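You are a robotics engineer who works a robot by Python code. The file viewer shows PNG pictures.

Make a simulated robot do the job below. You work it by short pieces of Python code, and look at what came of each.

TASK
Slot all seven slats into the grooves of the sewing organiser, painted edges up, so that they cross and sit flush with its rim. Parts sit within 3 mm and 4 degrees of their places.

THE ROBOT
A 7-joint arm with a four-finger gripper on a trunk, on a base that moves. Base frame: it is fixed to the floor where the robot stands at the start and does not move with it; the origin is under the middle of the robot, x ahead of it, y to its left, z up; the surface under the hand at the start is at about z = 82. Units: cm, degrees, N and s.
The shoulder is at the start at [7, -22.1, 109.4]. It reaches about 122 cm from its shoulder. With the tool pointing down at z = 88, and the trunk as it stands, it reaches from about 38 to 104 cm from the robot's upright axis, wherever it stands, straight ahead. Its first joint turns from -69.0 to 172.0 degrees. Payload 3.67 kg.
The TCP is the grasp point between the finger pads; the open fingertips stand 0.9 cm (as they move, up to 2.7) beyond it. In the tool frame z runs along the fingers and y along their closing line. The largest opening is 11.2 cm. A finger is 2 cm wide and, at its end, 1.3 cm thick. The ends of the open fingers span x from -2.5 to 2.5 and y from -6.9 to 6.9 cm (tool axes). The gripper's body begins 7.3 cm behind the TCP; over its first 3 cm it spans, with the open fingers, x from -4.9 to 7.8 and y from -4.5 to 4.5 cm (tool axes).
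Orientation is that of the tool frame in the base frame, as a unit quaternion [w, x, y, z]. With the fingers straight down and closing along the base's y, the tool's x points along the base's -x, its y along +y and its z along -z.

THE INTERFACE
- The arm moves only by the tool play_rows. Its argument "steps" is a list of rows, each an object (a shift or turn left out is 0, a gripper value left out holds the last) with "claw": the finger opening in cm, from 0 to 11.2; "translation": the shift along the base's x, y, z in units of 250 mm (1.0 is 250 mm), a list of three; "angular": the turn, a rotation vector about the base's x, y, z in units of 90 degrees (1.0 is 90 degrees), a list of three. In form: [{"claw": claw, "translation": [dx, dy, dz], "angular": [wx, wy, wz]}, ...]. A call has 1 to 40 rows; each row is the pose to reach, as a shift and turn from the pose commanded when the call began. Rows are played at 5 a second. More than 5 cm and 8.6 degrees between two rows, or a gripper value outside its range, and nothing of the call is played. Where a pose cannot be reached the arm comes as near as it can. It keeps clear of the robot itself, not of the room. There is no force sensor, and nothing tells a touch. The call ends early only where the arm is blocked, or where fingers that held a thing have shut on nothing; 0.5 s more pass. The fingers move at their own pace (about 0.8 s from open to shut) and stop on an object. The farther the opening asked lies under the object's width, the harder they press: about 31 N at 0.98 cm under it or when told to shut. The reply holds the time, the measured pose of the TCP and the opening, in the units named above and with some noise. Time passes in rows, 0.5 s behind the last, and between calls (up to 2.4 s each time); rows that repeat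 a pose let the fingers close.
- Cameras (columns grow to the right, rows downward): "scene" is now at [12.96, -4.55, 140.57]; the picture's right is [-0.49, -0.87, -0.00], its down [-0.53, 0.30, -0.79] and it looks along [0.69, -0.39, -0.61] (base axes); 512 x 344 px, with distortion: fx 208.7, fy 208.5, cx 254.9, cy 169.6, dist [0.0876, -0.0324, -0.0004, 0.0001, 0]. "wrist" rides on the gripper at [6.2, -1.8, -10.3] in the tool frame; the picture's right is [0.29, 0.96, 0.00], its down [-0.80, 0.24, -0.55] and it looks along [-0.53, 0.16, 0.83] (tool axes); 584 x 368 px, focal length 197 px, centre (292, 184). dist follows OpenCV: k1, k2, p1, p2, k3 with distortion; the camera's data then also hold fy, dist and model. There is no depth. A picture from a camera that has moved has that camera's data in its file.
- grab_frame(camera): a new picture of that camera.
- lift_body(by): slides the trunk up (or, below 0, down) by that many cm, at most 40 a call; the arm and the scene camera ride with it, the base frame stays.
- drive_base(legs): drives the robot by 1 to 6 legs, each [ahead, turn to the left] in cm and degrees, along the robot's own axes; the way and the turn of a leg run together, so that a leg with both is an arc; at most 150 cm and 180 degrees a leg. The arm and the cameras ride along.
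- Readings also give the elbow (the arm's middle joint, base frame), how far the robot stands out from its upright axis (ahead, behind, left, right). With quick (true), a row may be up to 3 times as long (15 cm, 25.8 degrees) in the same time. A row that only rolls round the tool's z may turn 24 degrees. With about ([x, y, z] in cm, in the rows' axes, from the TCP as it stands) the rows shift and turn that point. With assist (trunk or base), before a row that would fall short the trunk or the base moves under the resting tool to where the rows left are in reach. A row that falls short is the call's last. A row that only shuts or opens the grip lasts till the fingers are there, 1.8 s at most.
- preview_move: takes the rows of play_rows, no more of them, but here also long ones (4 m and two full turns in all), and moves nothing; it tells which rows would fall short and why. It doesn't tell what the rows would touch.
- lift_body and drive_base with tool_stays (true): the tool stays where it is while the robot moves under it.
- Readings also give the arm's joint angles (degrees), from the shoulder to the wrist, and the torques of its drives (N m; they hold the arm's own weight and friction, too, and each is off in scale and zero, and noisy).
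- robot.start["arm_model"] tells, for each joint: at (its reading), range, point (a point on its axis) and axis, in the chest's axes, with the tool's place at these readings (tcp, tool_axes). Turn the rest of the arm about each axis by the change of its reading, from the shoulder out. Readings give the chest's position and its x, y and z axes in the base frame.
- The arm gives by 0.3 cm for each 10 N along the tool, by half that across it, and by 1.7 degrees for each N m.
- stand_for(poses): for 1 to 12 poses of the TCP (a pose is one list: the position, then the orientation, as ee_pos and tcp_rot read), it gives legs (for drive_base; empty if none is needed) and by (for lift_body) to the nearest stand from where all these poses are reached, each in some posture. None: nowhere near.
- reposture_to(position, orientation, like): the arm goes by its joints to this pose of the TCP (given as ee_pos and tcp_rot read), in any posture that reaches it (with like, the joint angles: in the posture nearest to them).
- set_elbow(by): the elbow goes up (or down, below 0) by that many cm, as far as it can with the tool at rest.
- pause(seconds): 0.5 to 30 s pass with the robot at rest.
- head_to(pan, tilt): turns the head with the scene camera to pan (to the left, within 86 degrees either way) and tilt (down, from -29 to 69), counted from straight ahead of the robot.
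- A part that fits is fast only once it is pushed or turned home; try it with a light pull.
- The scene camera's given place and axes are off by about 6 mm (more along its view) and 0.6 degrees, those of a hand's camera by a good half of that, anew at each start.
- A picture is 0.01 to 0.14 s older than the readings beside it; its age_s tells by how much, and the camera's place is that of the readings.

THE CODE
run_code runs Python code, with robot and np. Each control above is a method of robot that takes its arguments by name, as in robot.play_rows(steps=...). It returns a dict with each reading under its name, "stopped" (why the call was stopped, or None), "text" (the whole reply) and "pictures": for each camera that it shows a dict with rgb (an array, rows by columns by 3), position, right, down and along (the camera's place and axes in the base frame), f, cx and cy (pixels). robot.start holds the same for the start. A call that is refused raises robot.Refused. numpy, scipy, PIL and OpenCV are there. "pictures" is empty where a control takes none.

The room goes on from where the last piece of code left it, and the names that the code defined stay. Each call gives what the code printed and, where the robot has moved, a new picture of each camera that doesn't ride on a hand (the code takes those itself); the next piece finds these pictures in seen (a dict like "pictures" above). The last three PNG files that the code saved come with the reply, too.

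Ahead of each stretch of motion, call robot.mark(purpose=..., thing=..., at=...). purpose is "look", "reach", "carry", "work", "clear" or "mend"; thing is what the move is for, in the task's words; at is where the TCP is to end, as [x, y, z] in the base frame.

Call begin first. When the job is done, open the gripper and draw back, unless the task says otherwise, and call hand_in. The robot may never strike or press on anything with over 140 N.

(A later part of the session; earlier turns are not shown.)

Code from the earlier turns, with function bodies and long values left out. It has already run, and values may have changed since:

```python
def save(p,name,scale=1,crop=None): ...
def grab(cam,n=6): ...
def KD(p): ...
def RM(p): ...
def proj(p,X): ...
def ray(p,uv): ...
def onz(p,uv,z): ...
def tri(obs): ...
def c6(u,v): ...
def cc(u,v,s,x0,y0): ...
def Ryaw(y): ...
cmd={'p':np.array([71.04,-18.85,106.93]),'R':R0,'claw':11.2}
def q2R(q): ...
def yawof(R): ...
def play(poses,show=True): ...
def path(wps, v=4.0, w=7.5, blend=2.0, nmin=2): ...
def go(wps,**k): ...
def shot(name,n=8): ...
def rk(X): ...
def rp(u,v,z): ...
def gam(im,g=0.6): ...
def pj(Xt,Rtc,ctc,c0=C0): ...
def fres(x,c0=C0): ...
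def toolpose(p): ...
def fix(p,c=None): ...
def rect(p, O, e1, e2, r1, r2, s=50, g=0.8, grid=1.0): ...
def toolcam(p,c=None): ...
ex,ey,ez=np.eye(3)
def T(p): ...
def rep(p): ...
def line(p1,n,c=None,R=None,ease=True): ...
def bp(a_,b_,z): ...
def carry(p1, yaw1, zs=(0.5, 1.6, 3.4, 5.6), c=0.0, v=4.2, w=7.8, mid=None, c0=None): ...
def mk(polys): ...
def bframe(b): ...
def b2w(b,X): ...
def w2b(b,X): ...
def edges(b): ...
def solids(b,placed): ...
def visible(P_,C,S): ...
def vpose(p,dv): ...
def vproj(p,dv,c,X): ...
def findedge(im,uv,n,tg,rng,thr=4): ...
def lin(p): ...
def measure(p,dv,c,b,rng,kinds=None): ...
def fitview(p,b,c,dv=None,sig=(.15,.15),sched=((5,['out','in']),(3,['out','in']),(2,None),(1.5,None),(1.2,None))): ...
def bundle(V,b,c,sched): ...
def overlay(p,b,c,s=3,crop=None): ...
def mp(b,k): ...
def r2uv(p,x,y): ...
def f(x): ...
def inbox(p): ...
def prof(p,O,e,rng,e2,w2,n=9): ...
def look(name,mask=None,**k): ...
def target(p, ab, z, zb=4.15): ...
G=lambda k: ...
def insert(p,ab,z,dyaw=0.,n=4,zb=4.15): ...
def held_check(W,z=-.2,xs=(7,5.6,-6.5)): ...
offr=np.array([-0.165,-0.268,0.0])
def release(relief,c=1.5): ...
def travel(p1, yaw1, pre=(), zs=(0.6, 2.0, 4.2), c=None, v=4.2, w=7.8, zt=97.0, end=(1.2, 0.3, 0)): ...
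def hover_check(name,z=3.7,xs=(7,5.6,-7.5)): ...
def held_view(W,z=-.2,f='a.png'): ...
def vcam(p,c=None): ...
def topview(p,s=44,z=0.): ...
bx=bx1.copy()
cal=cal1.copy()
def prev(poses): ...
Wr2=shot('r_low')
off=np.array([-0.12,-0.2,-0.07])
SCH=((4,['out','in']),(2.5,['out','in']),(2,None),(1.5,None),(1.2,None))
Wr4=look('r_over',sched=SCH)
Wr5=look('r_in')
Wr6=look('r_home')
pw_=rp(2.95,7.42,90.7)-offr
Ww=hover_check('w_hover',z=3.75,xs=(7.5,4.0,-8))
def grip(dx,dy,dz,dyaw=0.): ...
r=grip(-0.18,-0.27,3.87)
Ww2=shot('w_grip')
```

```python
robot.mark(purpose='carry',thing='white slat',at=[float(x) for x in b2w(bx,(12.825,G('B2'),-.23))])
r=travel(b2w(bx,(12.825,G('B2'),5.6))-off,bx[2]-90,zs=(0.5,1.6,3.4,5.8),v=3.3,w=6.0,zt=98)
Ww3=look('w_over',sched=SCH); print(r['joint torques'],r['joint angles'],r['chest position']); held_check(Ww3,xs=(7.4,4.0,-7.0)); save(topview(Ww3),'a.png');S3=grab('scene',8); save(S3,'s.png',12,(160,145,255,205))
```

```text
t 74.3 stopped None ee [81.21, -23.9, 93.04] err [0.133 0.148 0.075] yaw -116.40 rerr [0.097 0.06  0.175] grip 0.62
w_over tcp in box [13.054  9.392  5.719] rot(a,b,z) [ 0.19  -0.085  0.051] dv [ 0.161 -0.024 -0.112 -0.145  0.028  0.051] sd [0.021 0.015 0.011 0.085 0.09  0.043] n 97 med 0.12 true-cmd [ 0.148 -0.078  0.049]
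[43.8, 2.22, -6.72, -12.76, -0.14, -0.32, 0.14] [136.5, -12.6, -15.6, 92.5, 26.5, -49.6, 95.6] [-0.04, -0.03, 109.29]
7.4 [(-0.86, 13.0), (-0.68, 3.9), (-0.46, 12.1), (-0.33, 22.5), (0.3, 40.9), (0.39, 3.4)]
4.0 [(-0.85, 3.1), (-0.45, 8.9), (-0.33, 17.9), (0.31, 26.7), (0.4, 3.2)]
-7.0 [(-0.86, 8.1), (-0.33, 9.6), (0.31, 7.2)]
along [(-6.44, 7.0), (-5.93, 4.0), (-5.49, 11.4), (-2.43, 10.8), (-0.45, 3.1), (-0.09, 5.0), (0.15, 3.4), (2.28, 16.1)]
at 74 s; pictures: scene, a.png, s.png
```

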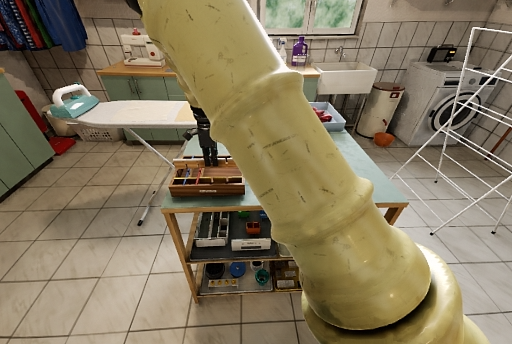

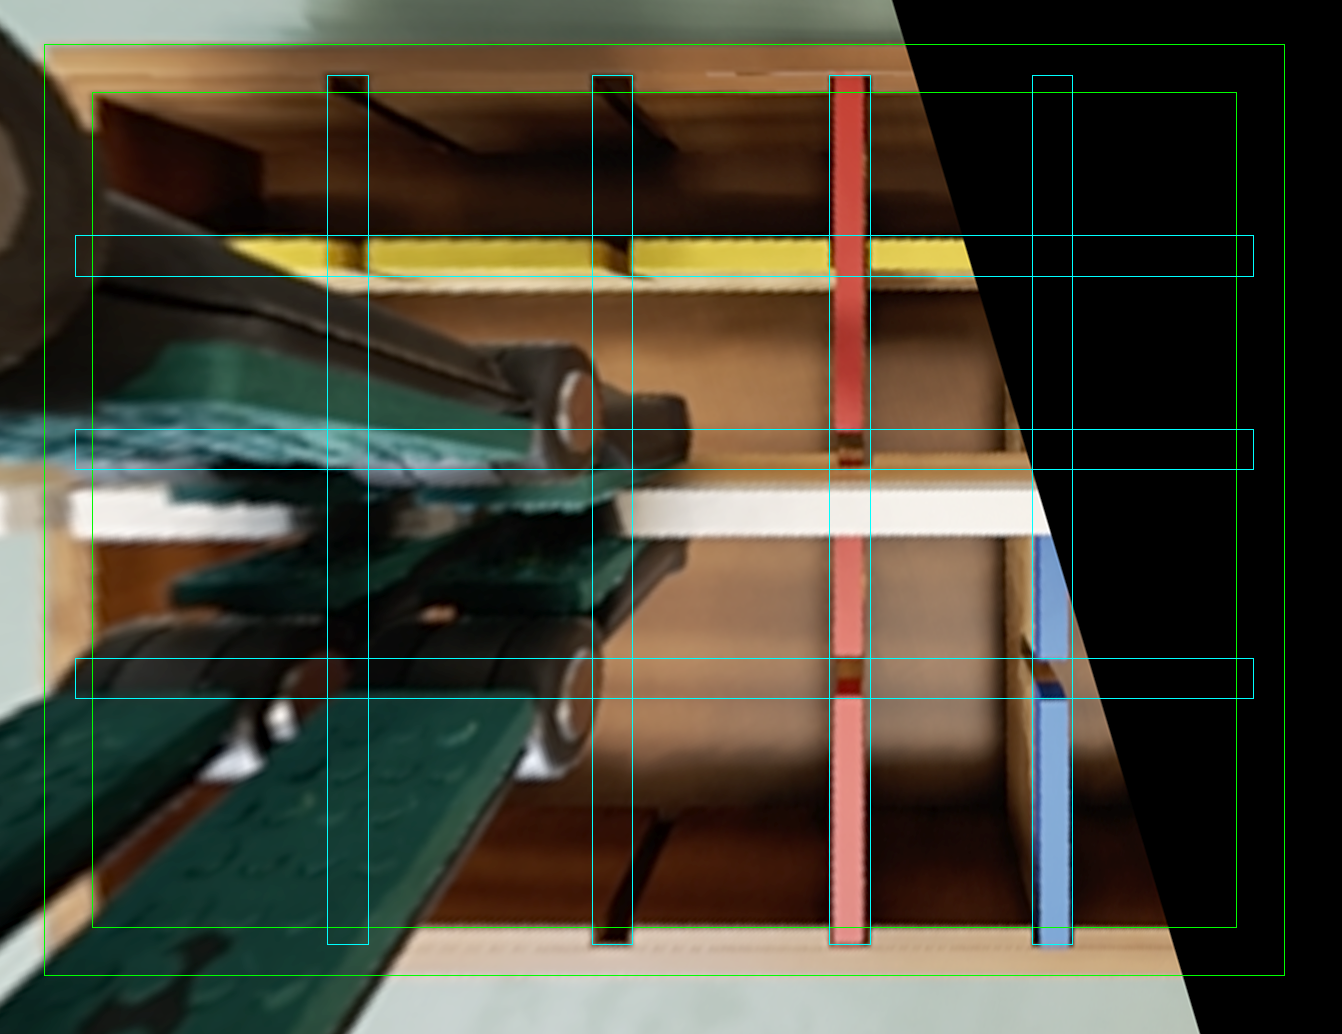

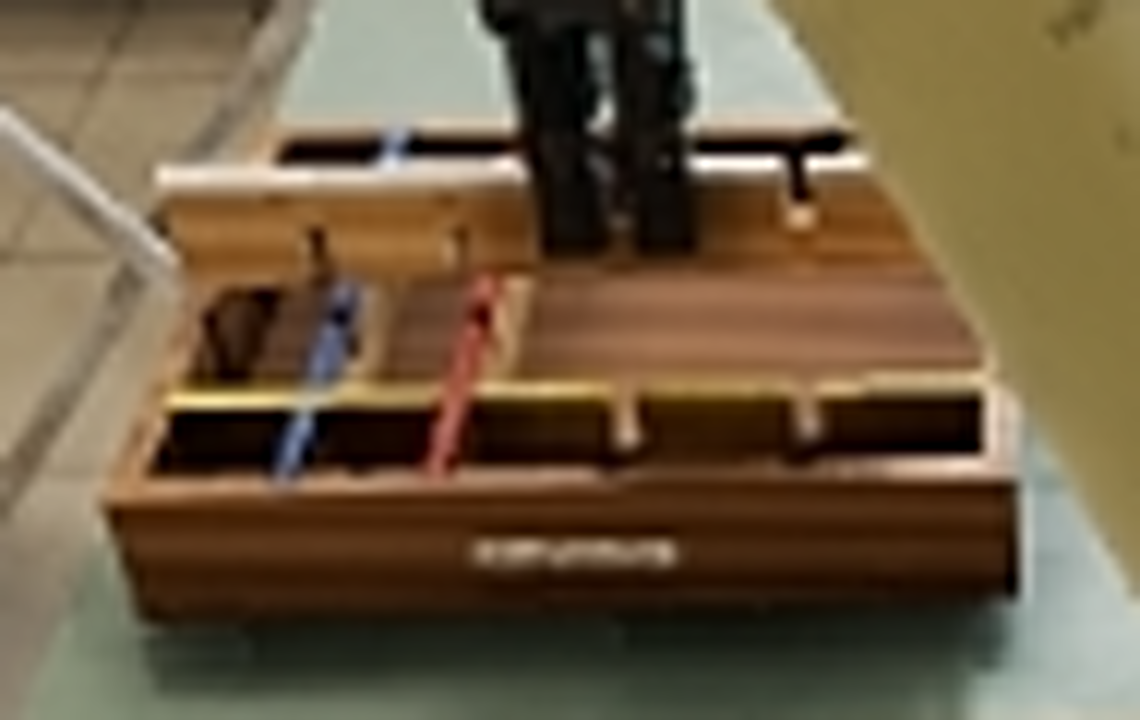

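```python
r=play(line(target(Ww3,(12.825,G('B2')),4.55),3))
Ww4=look('w_low'); print(r['joint torques']); save(topview(Ww4),'a.png')
```

```text
t 75.2 stopped None ee [80.87, -24.27, 91.94] err [ 0.047 -0.099  0.144] yaw -116.40 rerr [0.097 0.06  0.175] grip 0.62
w_low tcp in box [12.737  9.216  4.564] rot(a,b,z) [ 0.264 -0.04   0.109] dv [ 0.075  0.037  0.041 -0.16   0.013  0.039] sd [0.019 0.013 0.011 0.087 0.089 0.045] n 93 med 0.15 true-cmd [ 0.103 -0.161  0.063]
[44.24, 2.31, -6.25, -12.5, -0.15, -0.18, 0.29]
at 75 s; pictures: scene, a.png
```

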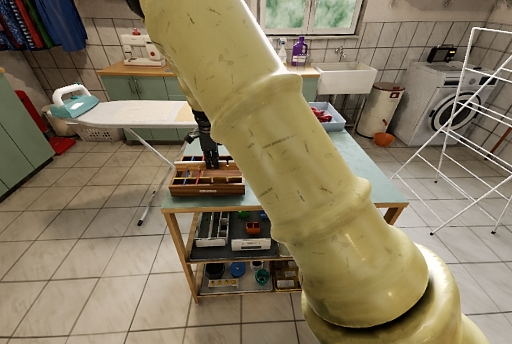

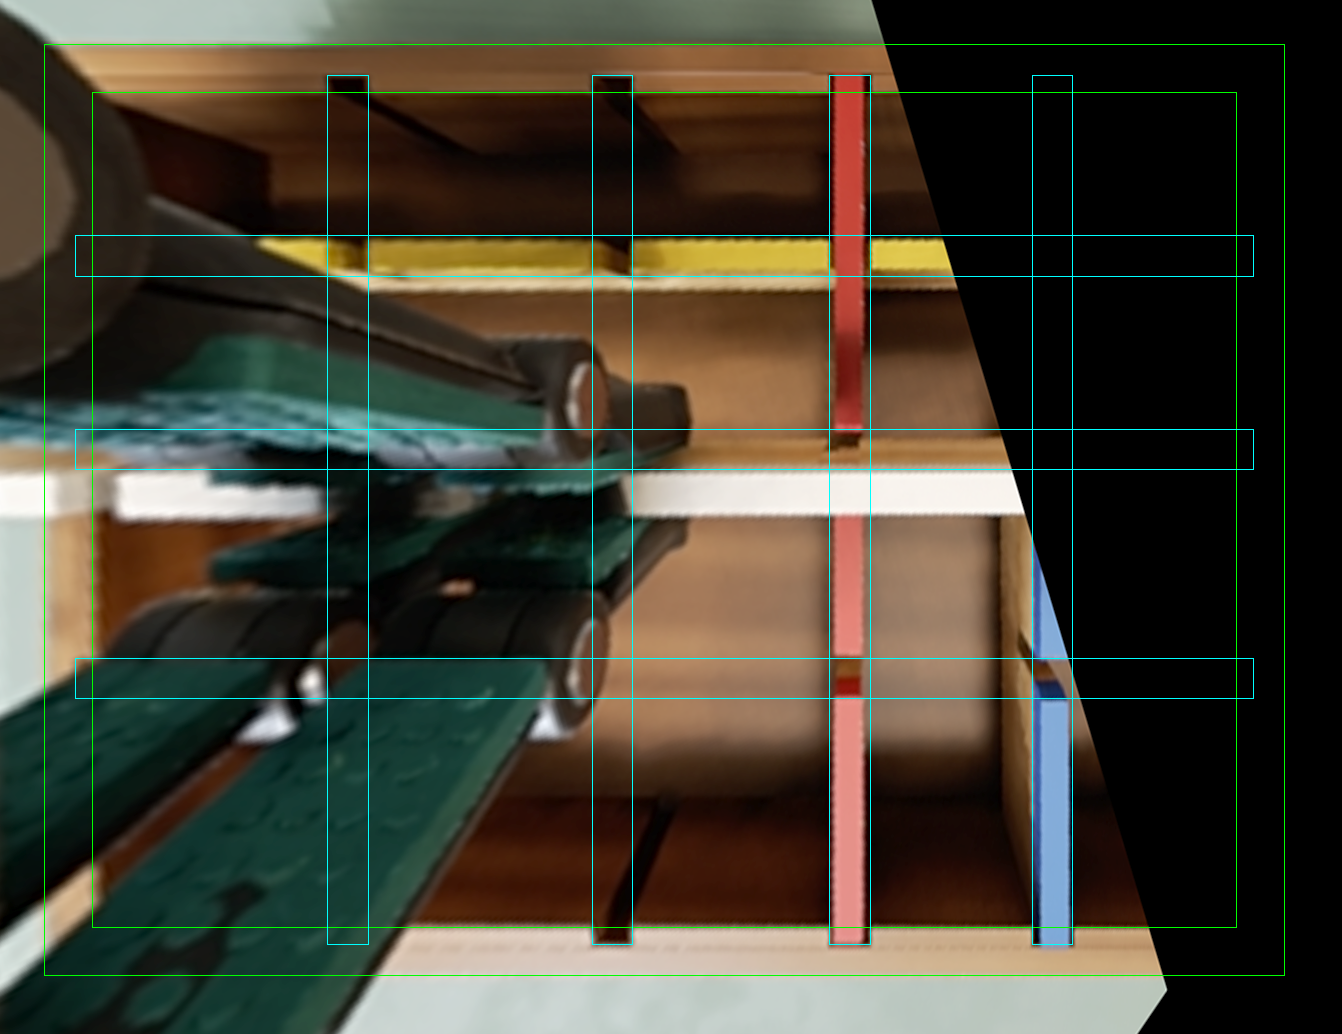

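```python
r=insert(Ww4,(12.80,G('B2')+.01),2.9,0.0,n=4)
Ww5=look('w_in'); print(r['joint torques']); held_check(Ww5,xs=(7.4,4.0,-7.0)); save(topview(Ww5),'a.png')
```

```text
t 76.7 stopped None ee [80.87, -24.12, 90.2] err [-0.     0.001  0.068] yaw -116.56 rerr [ 0.158 -0.037  0.017] grip 0.62
w_in tcp in box [12.878  9.146  2.848] rot(a,b,z) [ 0.083 -0.03  -0.027] dv [ 0.2    0.019  0.04  -0.078 -0.032  0.047] sd [0.016 0.011 0.009 0.084 0.082 0.047] n 87 med 0.13 true-cmd [ 0.056 -0.053  0.011]
[42.49, 2.08, -5.63, -10.42, -0.1, -0.8, 0.23]
7.4 [(-0.79, 4.1), (-0.45, 12.0), (-0.33, 27.6), (0.3, 37.5)]
4.0 [(-0.45, 7.7), (-0.33, 21.8), (0.31, 27.1)]
-7.0 [(-0.9, 6.8), (-0.74, 6.4), (-0.34, 12.4), (0.36, 22.9)]
along [(-6.45, 7.3), (-5.96, 6.1), (-5.51, 14.9), (-2.43, 11.0), (-0.07, 5.2), (0.14, 3.3), (2.28, 16.5)]
at 77 s; pictures: scene, a.png
```

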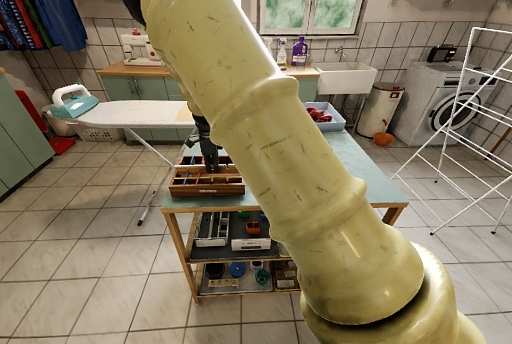

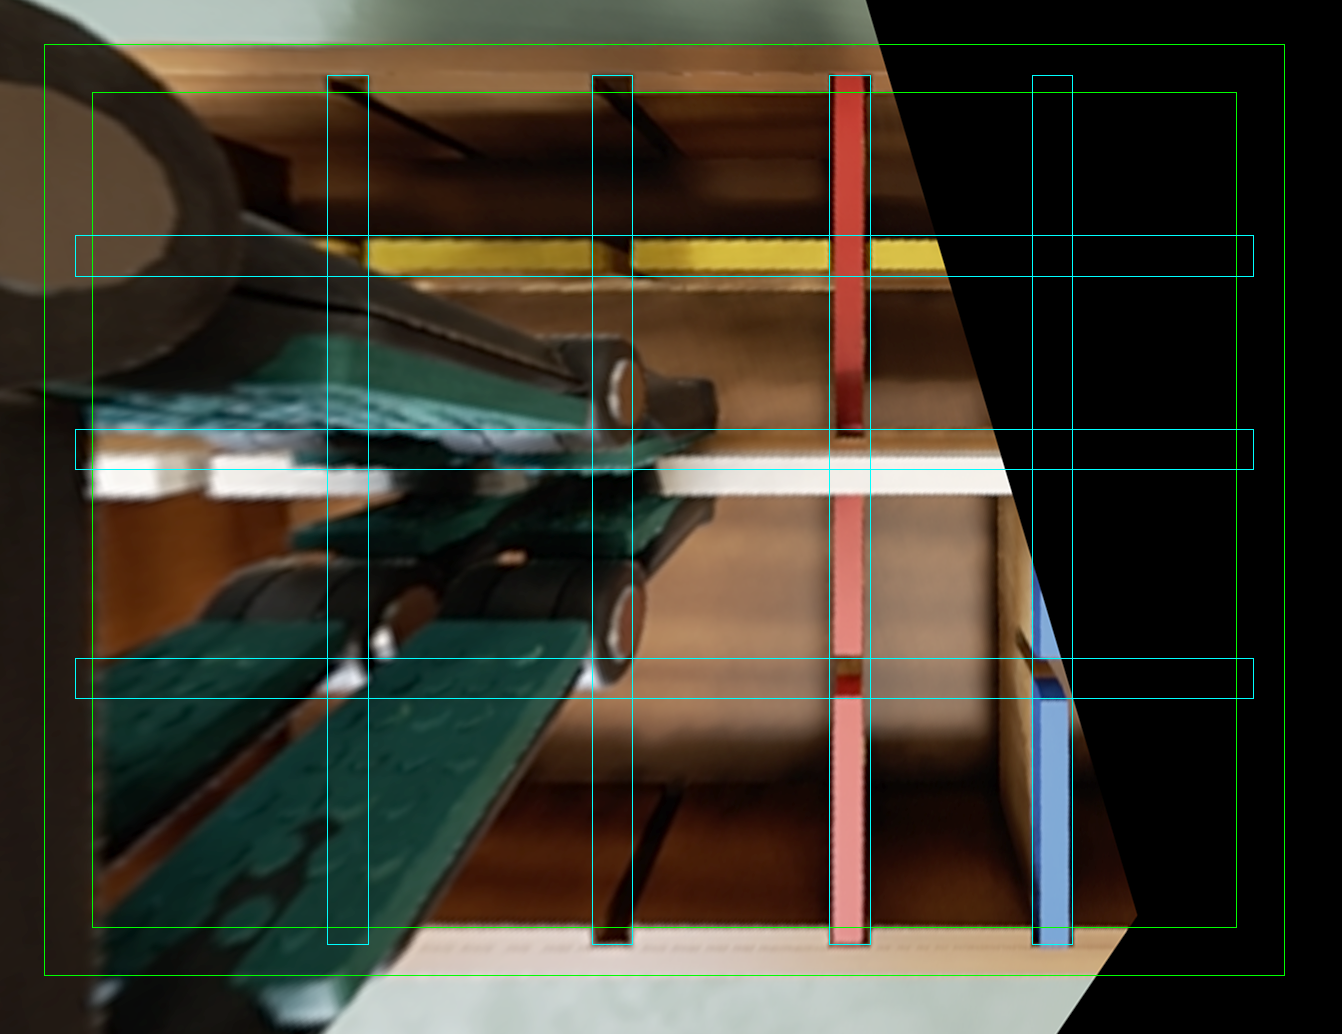

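```python
robot.mark(purpose='work',thing='white slat',at=[float(x) for x in b2w(bx,(12.84,G('B2'),-.23))])
r=insert(Ww5,(12.85,G('B2')),-0.7,0.0,n=5)
Ww6=look('w_home'); print(r['joint torques']); held_check(Ww6,xs=(7.4,4.0,-7.0)); save(topview(Ww6),'a.png')
```

```text
t 78.1 stopped None ee [81.0, -24.21, 87.24] err [ 0.082 -0.036  0.655] yaw -116.56 rerr [ 0.06  -0.097  0.017] grip 0.62
w_home tcp in box [12.899  8.944 -0.01 ] rot(a,b,z) [0.079 0.091 0.109] dv [ 0.029  0.184  0.055 -0.058  0.059  0.067] sd [0.022 0.022 0.016 0.094 0.104 0.094] n 42 med 0.23 true-cmd [-0.163  0.109  0.701]
[35.32, 1.12, -5.6, -8.94, -0.3, -0.01, 0.42]
7.4 [(-0.86, 7.4), (-0.43, 8.1), (-0.31, 40.7), (0.34, 39.8), (0.42, 3.5)]
4.0 [(-0.86, 5.8), (-0.45, 3.1), (-0.31, 34.4), (0.34, 30.4), (0.44, 3.4)]
-7.0 [(-0.91, 6.2), (-0.74, 10.4), (-0.32, 18.1), (0.38, 23.7)]
along [(-6.44, 7.1), (-5.95, 5.2), (-5.51, 14.0), (-2.41, 11.5), (-0.09, 4.8), (0.14, 3.4), (2.29, 15.7)]
at 78 s; pictures: scene, a.png
```

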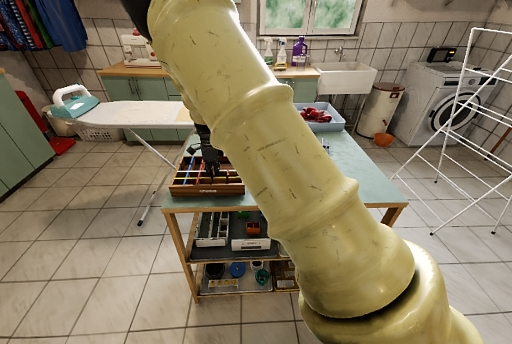

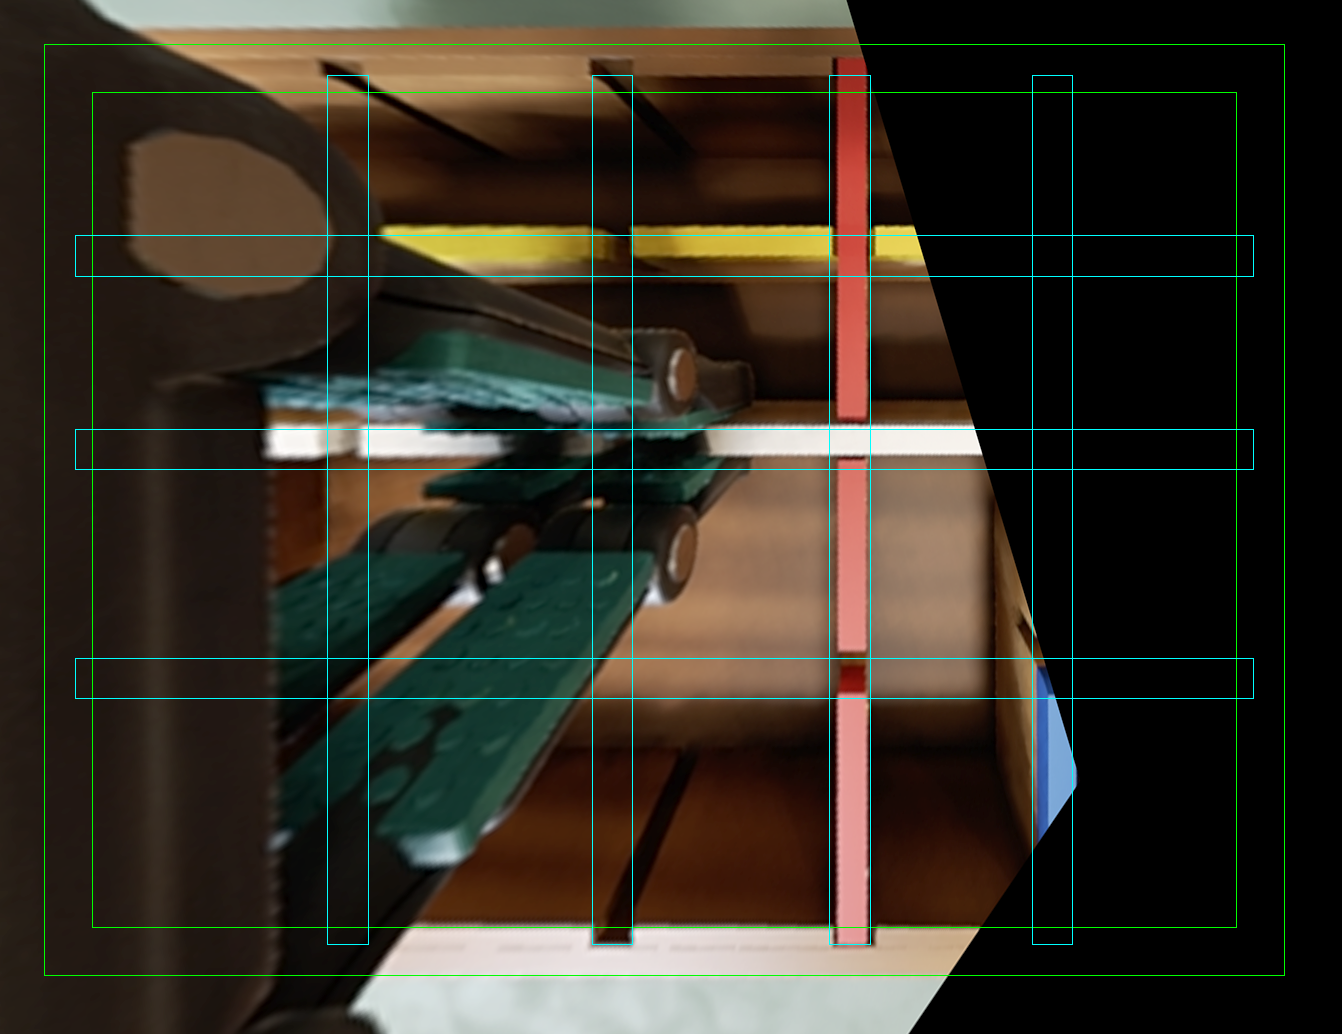

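```python
def refit(p,guess):
    dv=np.r_[b2w(bx,guess)-p['tp'][0],0,0,0]
    fitview(p,bx,cal,dv=dv,sig=(.2,.13),sched=((2.5,['out','in']),(2,None),(1.5,None),(1.2,None)))
    t,Rt=inbox(p);O,E=bframe(bx);y0=bx[2]+90*np.round((yawof(Rt)-bx[2])/90)
    print(t,E@(Rt*Ryaw(y0).inv()).as_rotvec(degrees=True),p['dv'],p['n'],p['rms'])
refit(Ww6,(12.85,9.18,-.15)); save(topview(Ww6),'a.png')
```

```text
[12.798  9.207 -0.199] [0.102 0.021 0.027] [ 0.219 -0.023 -0.134 -0.11   0.112 -0.014] 74 0.20945228831571058
at 78 s; pictures: a.png
```

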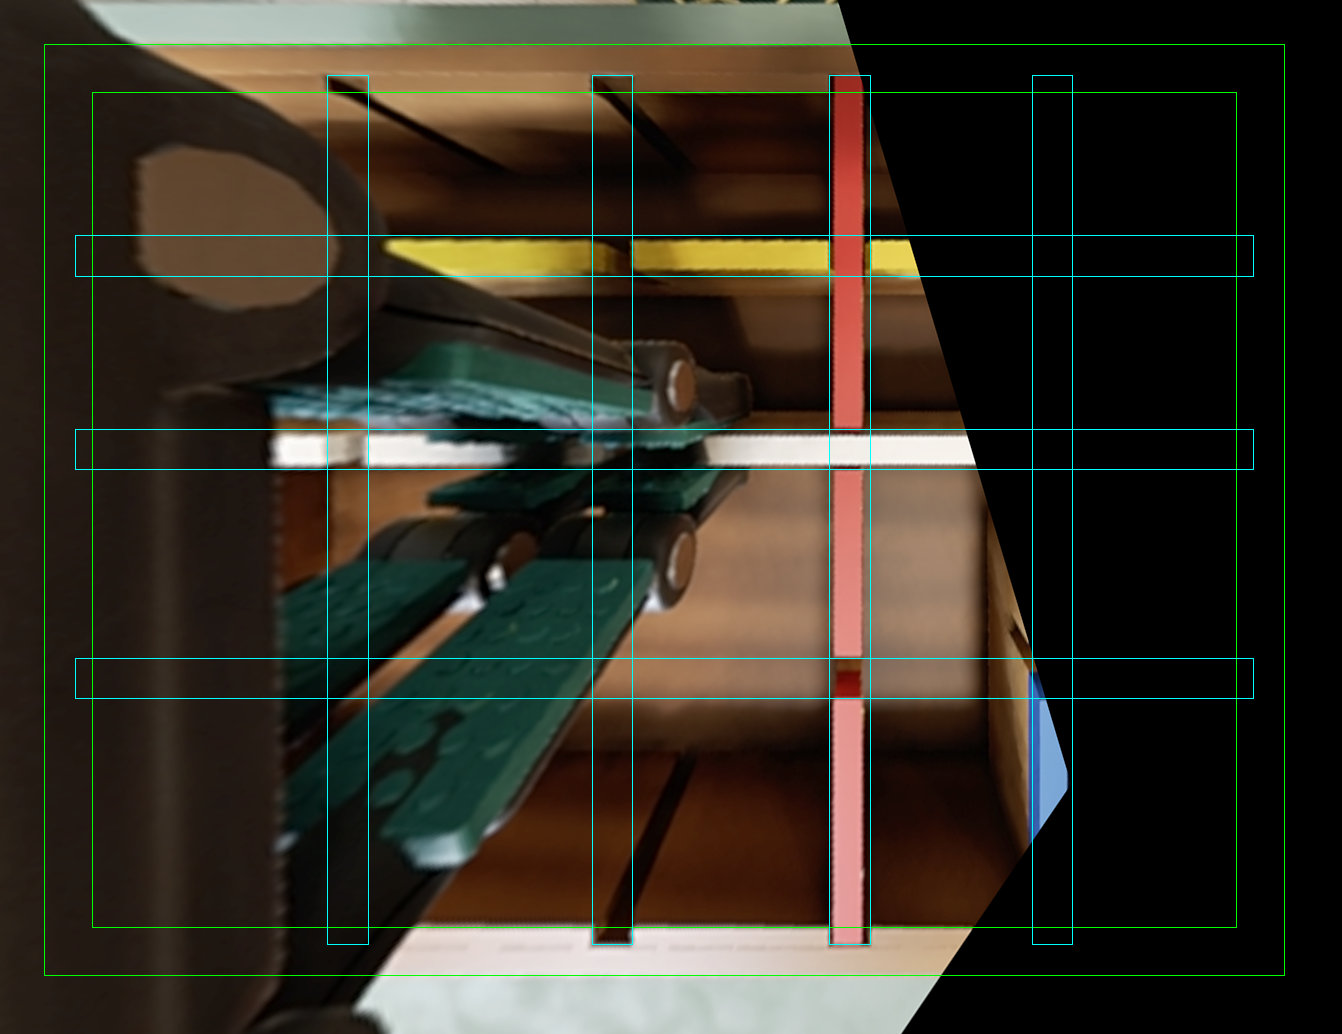

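```python
placed=['A4','B1','A3','B2']
robot.mark(purpose='clear',thing='white slat',at=[float(x) for x in cmd['p']+[0,0,.48]])
r=play(release(.48))
robot.mark(purpose='reach',thing='green slat',at=[float(x) for x in rp(.55,-.75,86.8)])
r=travel(rp(.55,-.80,90.7)-offr,-45.55)
print(r['joint angles'],r['chest position'])
Wg=hover_check('g_hover',z=3.7,xs=(7.5,3.5,-8)); save(Wg,'w.png',2)
```

```text
t 79.5 stopped None ee [80.91, -24.1, 87.16] err [-0.008  0.074  0.095] yaw -116.50 rerr [0.195 0.121 0.077] grip 1.48
t 84.3 stopped None ee [77.4, -73.06, 90.83] err [ 0.023 -0.076  0.13 ] yaw -45.80 rerr [-0.15  -0.061 -0.245] grip 1.48
[132.4, 32.3, -17.2, 68.3, -8.7, -57.0, 15.0] [0.03, -0.01, 109.48]
g_hover tool [ 77.428 -73.277  90.821] t-cmd [ 0.052 -0.293  0.121] t-ee [ 0.028 -0.217 -0.009] rot [-0.246  0.128 -0.28 ]
7.5 [(-0.93, 9.0), (-0.57, 14.6), (0.07, 18.3)]
3.5 [(-0.91, 4.3), (-0.66, 4.2), (-0.55, 10.0), (0.08, 13.9)]
-8 [(-0.61, 9.3), (0.11, 7.9)]
along [(-10.88, 3.1), (-5.34, 7.7), (-4.47, 8.9), (-4.12, 3.4), (-3.78, 3.1), (4.77, 3.8), (4.87, 3.1), (4.95, 3.7), (5.21, 4.1), (5.29, 4.2), (5.46, 3.8), (5.55, 3.4), (5.62, 3.7), (5.79, 3.9), (6.04, 3.3), (6.58, 3.2), (6.72, 3.3), (7.87, 3.7), (7.93, 4.2), (8.01, 3.8), (8.07, 4.2), (8.14, 3.5), (8.2, 3.9), (8.26, 3.3), (8.32, 3.5), (8.39, 3.8), (8.46, 3.7), (8.53, 3.8), (8.61, 8.9)]
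at 84 s; pictures: scene, a.png, w.png
```

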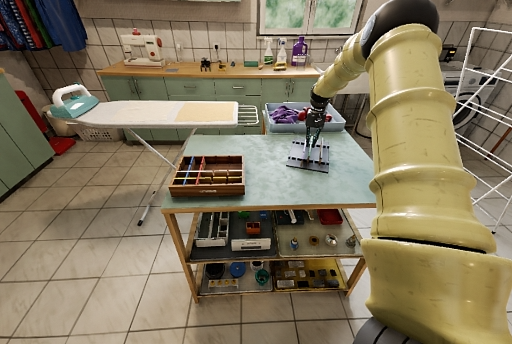

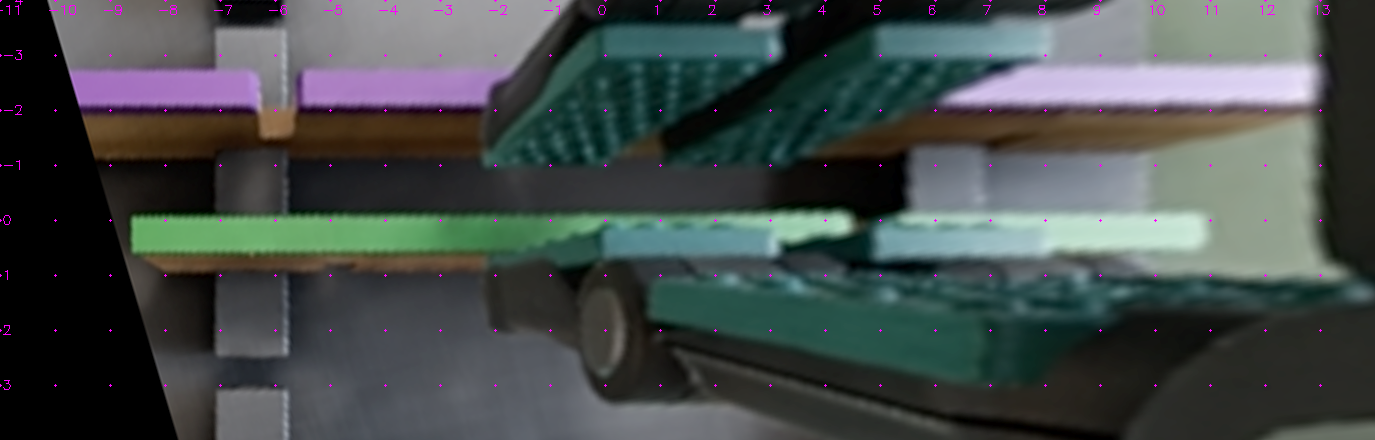

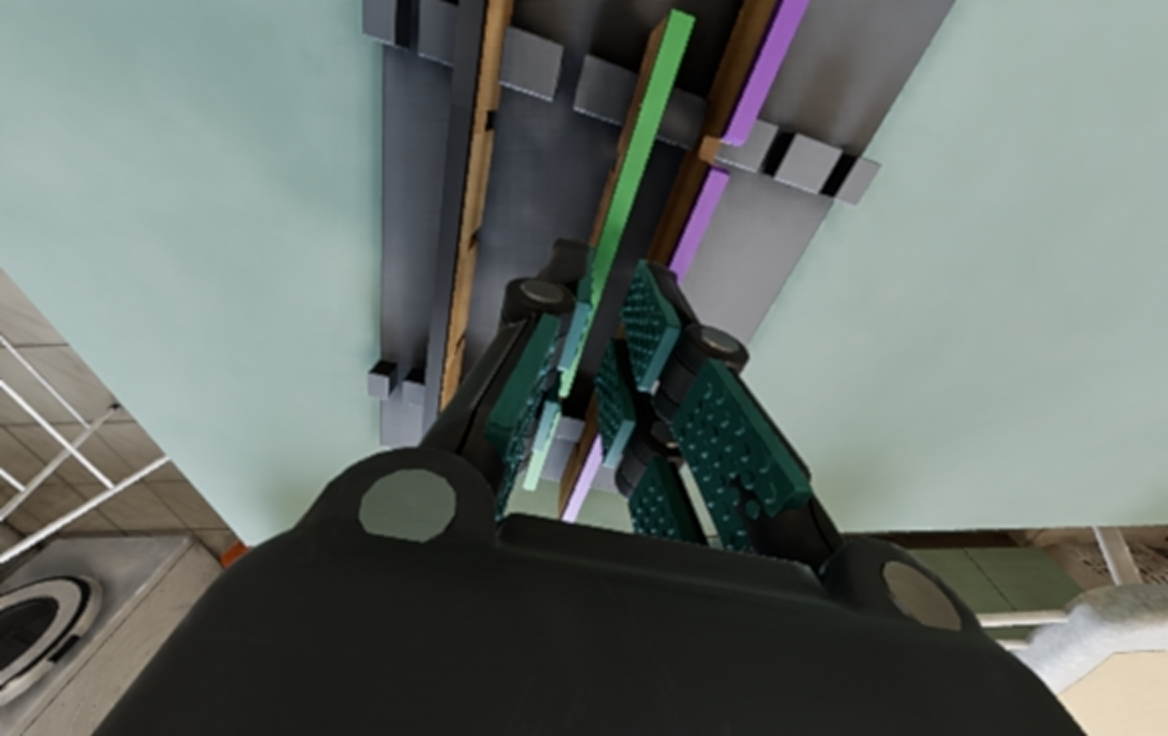

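```python
def lower(dx,dy,dz,dyaw=0.):
    p0=cmd['p'].copy();pg=p0+cmd['R'].apply([dx,dy,dz]);cmd['yaw']+=dyaw;Rg=Ryaw(cmd['yaw'])
    return play([(np.r_[p0[:2]+(pg-p0)[:2]*k,p[2]],R,c) for (p,R,c),k in zip(line(pg,4,R=Rg),(.7,1,1,1))])
r=lower(0.17,-0.21,3.95)
Wg2=shot('g_low');rep(Wg2);held_check(Wg2,xs=(7,3.5,-6.6))
save(np.vstack([rect(toolcam(W),np.array([0,0,-0.2]),-ex,-ey,(-9,9),(-3.3,2),75) for W in (Wr2,Wg2)]),'b.png')
```

```text
t 85.6 stopped None ee [77.13, -73.16, 86.91] err [ 0.022 -0.15   0.16 ] yaw -45.80 rerr [-0.106  0.044 -0.245] grip 1.48
g_low tool [ 76.96  -73.357  86.844] t-cmd [-0.147 -0.347  0.094] t-ee [-0.17  -0.197 -0.066] rot [-0.095  0.213 -0.146]
7 [(-0.85, 5.7), (-0.51, 3.7), (-0.41, 11.1), (-0.32, 25.6), (0.32, 27.5)]
3.5 [(-0.42, 6.3), (-0.32, 20.0), (0.34, 21.5)]
-6.6 [(-0.74, 12.2), (-0.44, 3.9), (-0.29, 21.3), (0.36, 8.9)]
along [(-5.56, 15.9), (-4.71, 16.8)]
at 86 s; pictures: scene, b.png
```

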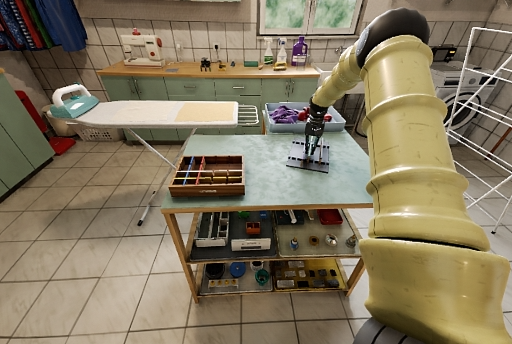

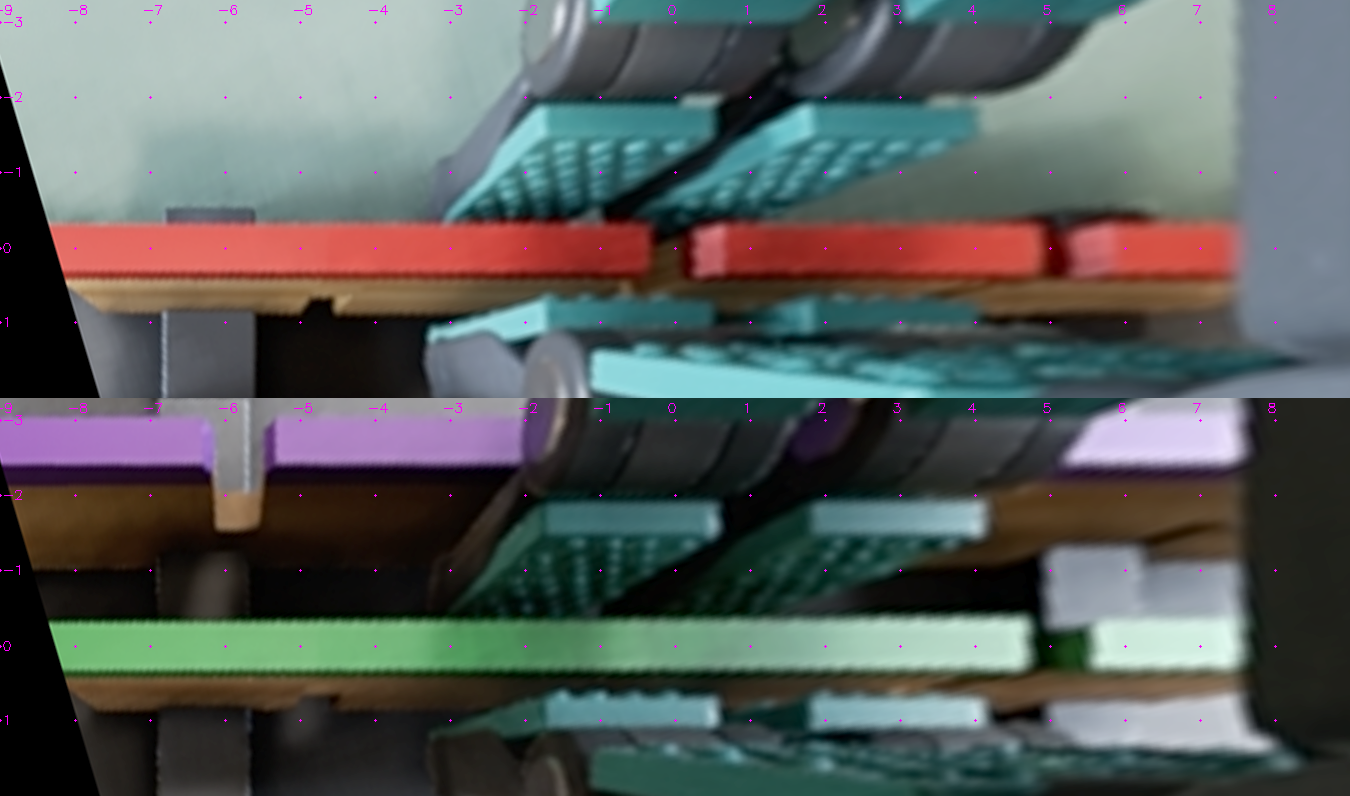

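```python
r=play([(cmd['p'],cmd['R'],0.)])
Wg3=shot('g_grip');rep(Wg3);held_check(Wg3,xs=(7,3.5,-6.6))
assert 0.4<r['grip_width']<0.75
robot.mark(purpose='carry',thing='green slat',at=[float(x) for x in b2w(bx,(G('A2'),9.22,-.15))])
off=np.array([-0.11,-0.19,-0.07])
r=travel(b2w(bx,(G('A2'),9.22,5.2))-off,bx[2],zs=(0.5,1.6,3.4,5.8),v=3.3,w=6.5,zt=98)
Wg4=look('g_over',sched=SCH); print(r['joint torques'],r['joint angles'],r['chest position']); held_check(Wg4,xs=(7,3.5,-6.6)); save(topview(Wg4),'a.png')
save(np.vstack([rect(toolcam(W),np.array([0,0,-0.2]),-ex,-ey,(-9,9),(-2,2),75) for W in (Wr4,Wg4)]),'b.png')
```

```text
t 86.1 stopped None ee [77.12, -73.16, 86.87] err [ 0.012 -0.15   0.12 ] yaw -45.65 rerr [ 0.     0.    -0.095] grip 0.61
g_grip tool [ 76.96  -73.36   86.801] t-cmd [-0.148 -0.35   0.051] t-ee [-0.16  -0.2   -0.069] rot [-0.033  0.213 -0.086]
7 [(-0.85, 5.5), (-0.52, 3.4), (-0.41, 10.2), (-0.33, 24.3), (0.32, 26.5)]
3.5 [(-0.86, 3.6), (-0.43, 5.9), (-0.33, 17.6), (0.33, 19.3)]
-6.6 [(-0.82, 7.2), (-0.48, 4.6), (-0.34, 20.7), (0.32, 8.9)]
along [(-5.59, 15.4), (-4.96, 4.7), (-4.76, 17.3)]
t 91.7 stopped None ee [81.09, -24.19, 92.57] err [-0.024 -0.197  0.005] yaw -26.71 rerr [ 0.     0.    -0.134] grip 0.61
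g_over tcp in box [12.906  9.314  5.305] rot(a,b,z) [-0.018 -0.013 -0.073] dv [ 0.011  0.037  0.017  0.014 -0.072  0.025] sd [0.011 0.016 0.006 0.053 0.068 0.032] n 139 med 0.1 true-cmd [-0.026 -0.231  0.035]
[43.12, -2.29, 1.1, -13.66, -0.17, -0.23, 0.2] [138.4, 2.7, 0.6, 92.8, -3.3, -45.6, 27.6] [-0.02, -0.07, 109.4]
7 [(-0.87, 27.6), (-0.68, 3.5), (-0.51, 4.2), (-0.42, 17.1), (-0.31, 6.7), (0.32, 8.0)]
3.5 [(-0.87, 11.9), (-0.43, 7.3), (-0.29, 3.6), (0.32, 3.9)]
-6.6 [(-0.8, 19.3), (-0.43, 6.3), (0.29, 4.4)]
along [(-5.62, 10.3), (-4.69, 7.7)]
at 92 s; pictures: scene, a.png, b.png
```

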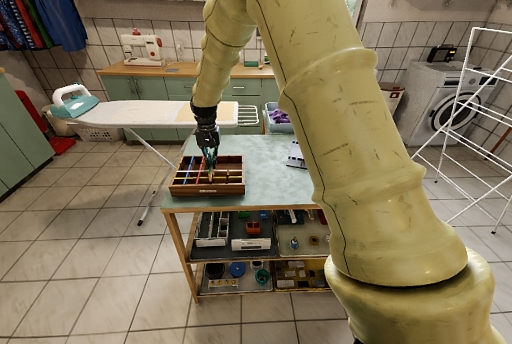

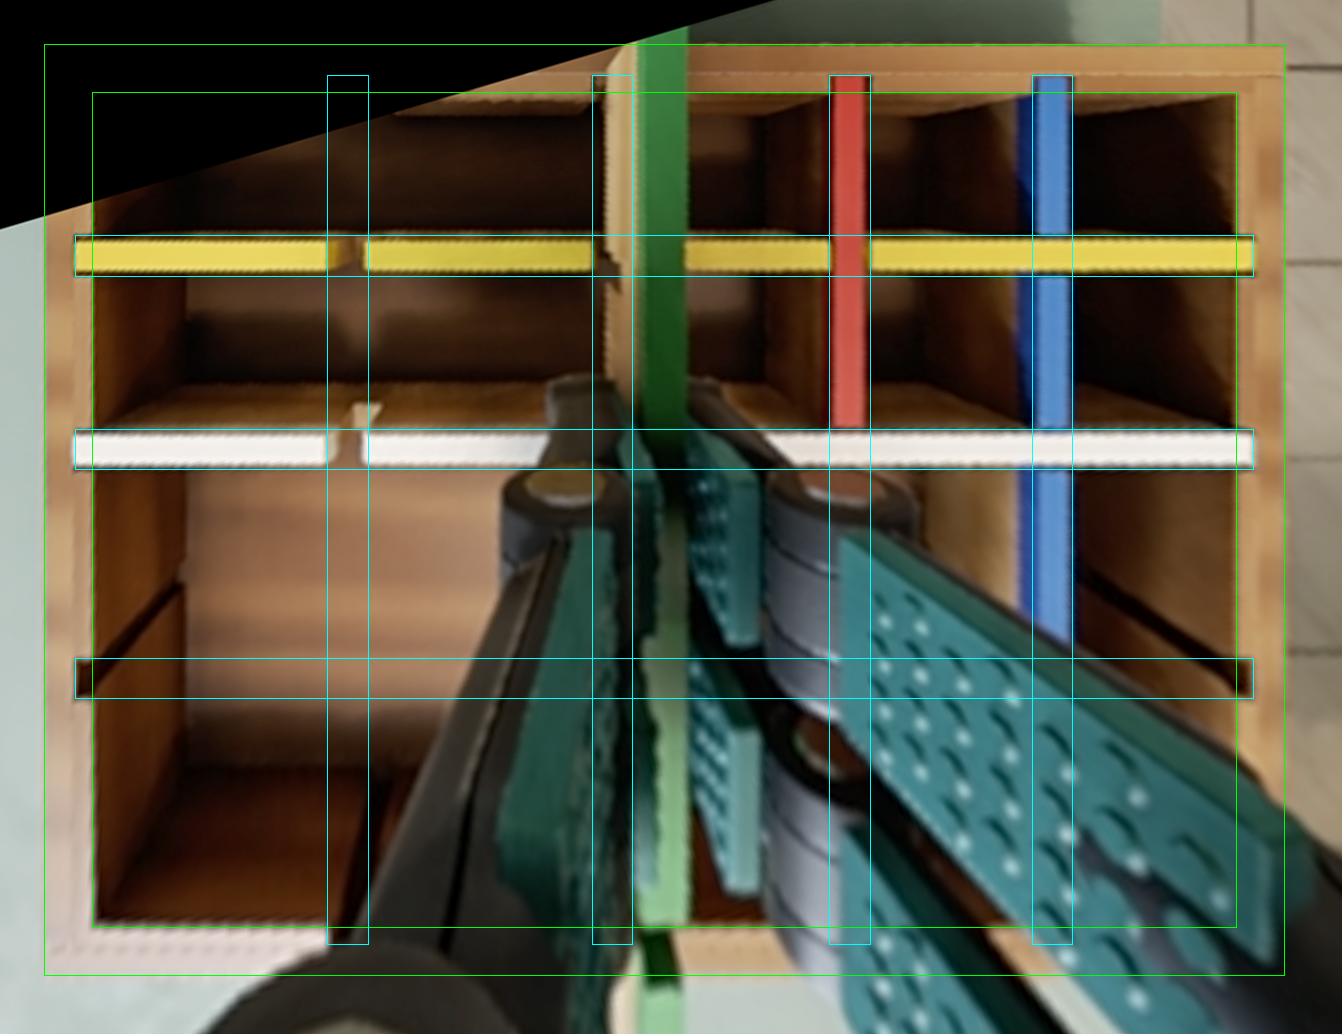

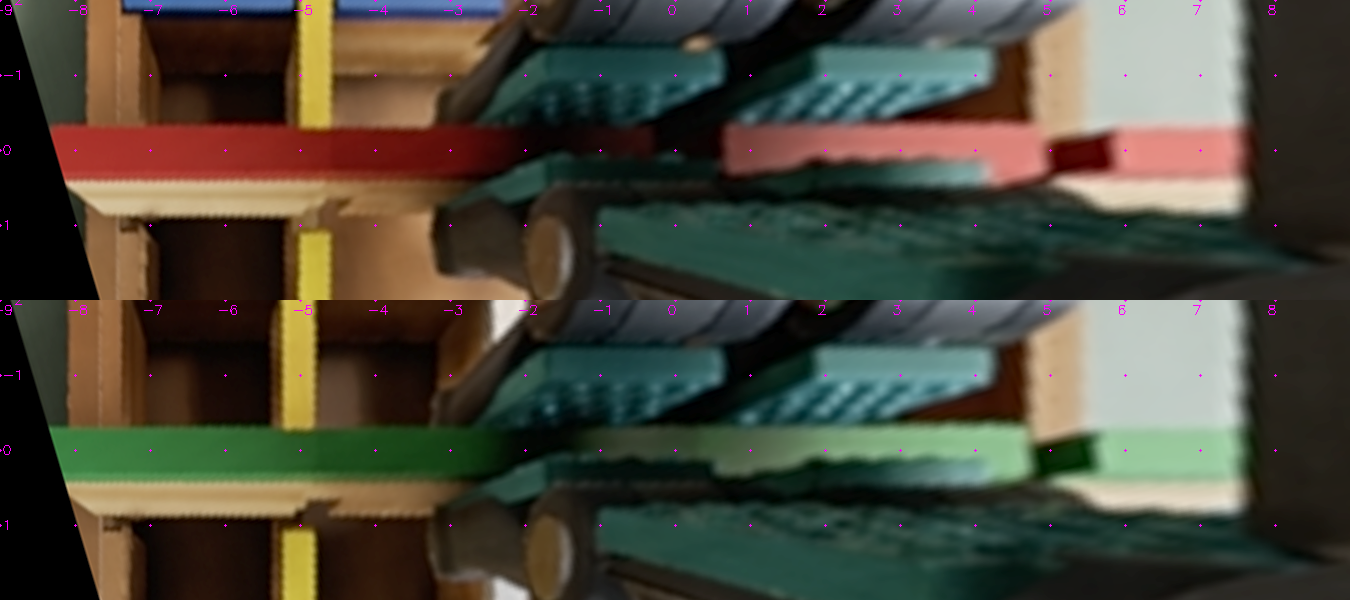

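```python
r=insert(Wg4,(G('A2'),9.24),3.1,0.0,n=4)
Wg5=look('g_in'); print(r['joint torques']); held_check(Wg5,xs=(7,3.5,-6.6)); save(topview(Wg5),'a.png')
```

```text
t 93.2 stopped None ee [81.08, -23.97, 90.48] err [ 0.033 -0.011  0.12 ] yaw -26.71 rerr [ 0.     0.    -0.134] grip 0.61
g_in tcp in box [12.886  9.203  3.017] rot(a,b,z) [ 0.005  0.036 -0.057] dv [ 0.021 -0.042 -0.002  0.033 -0.063  0.004] sd [0.008 0.017 0.006 0.057 0.063 0.035] n 124 med 0.12 true-cmd [-0.067 -0.233 -0.047]
[43.56, -3.37, 0.39, -13.26, -0.27, -0.08, 0.3]
7 [(-0.87, 23.3), (-0.52, 4.8), (-0.42, 16.9), (-0.31, 4.2), (0.31, 11.0)]
3.5 [(-0.87, 9.7), (-0.43, 7.3), (-0.29, 3.2)]
-6.6 [(-0.79, 18.5), (-0.41, 5.7), (-0.28, 4.1), (0.35, 10.7)]
along [(-5.63, 12.3), (-4.75, 12.9)]
at 93 s; pictures: scene, a.png
```

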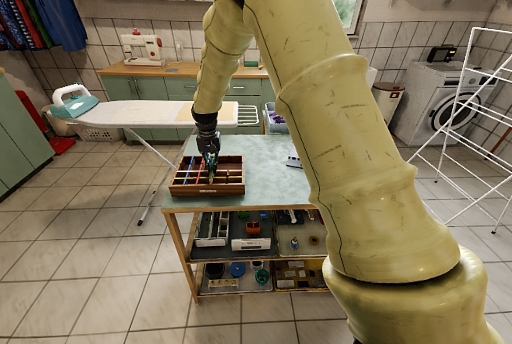

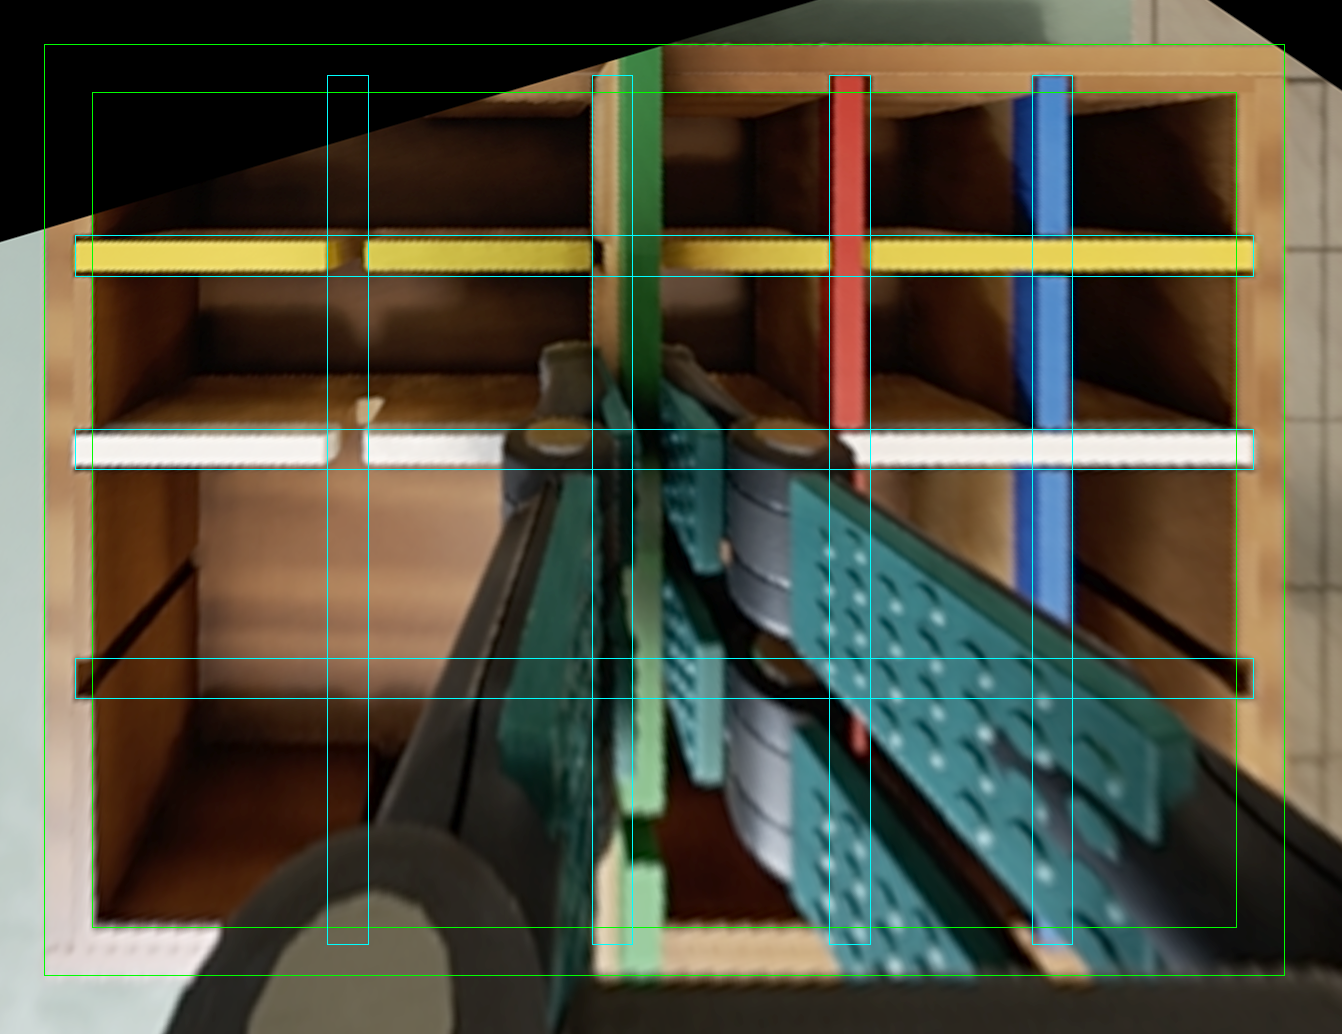

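```python
robot.mark(purpose='work',thing='green slat',at=[float(x) for x in b2w(bx,(G('A2'),9.22,-.18))])
r=play(line(cmd['p']+[0,0,-1.2],2))
Wg6=look('g_mid'); print(r['joint torques'])
if Wg6['t'][2]<2.05 and r['ee_pos'][2]-cmd['p'][2]<0.35:
    r=insert(Wg6,(G('A2'),9.23),-0.6,0.0,n=4)
    Wg7=look('g_home'); print(r['joint torques']); held_check(Wg7,xs=(7,3.5,-6.6)); save(topview(Wg7),'a.png')
else: save(topview(Wg6),'a.png')
```

```text
t 93.9 stopped None ee [80.99, -24.11, 89.19] err [-0.057 -0.151  0.03 ] yaw -26.71 rerr [ 0.     0.    -0.134] grip 0.61
g_mid tcp in box [12.865  9.182  1.792] rot(a,b,z) [ 0.01   0.065 -0.058] dv [ 0.033  0.153 -0.065 -0.092 -0.06   0.108] sd [0.007 0.016 0.005 0.05  0.059 0.035] n 120 med 0.14 true-cmd [-0.095 -0.243 -0.073]
[43.58, -2.93, 1.06, -11.21, -0.13, -0.49, 0.16]
t 95.1 stopped None ee [81.22, -24.09, 87.3] err [ 0.114 -0.141  0.532] yaw -26.71 rerr [ 0.026  0.112 -0.134] grip 0.61
g_home tcp in box [12.949  9.272 -0.189] rot(a,b,z) [ 0.066  0.012 -0.077] dv [-0.062  0.06   0.027  0.039 -0.044 -0.05 ] sd [0.007 0.017 0.005 0.048 0.064 0.045] n 93 med 0.14 true-cmd [-0.036 -0.218  0.338]
[38.79, -1.47, 0.95, -10.7, -0.27, -0.33, 0.08]
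7 [(-0.85, 5.6), (-0.5, 3.4), (-0.41, 4.5), (-0.31, 9.7), (0.32, 15.5)]
3.5 [(-0.42, 3.5), (-0.31, 3.8)]
-6.6 [(-0.75, 6.2), (-0.5, 4.2), (-0.31, 9.3), (0.36, 18.2)]
along [(-5.62, 12.3), (-4.76, 13.5)]
at 95 s; pictures: scene, a.png
```

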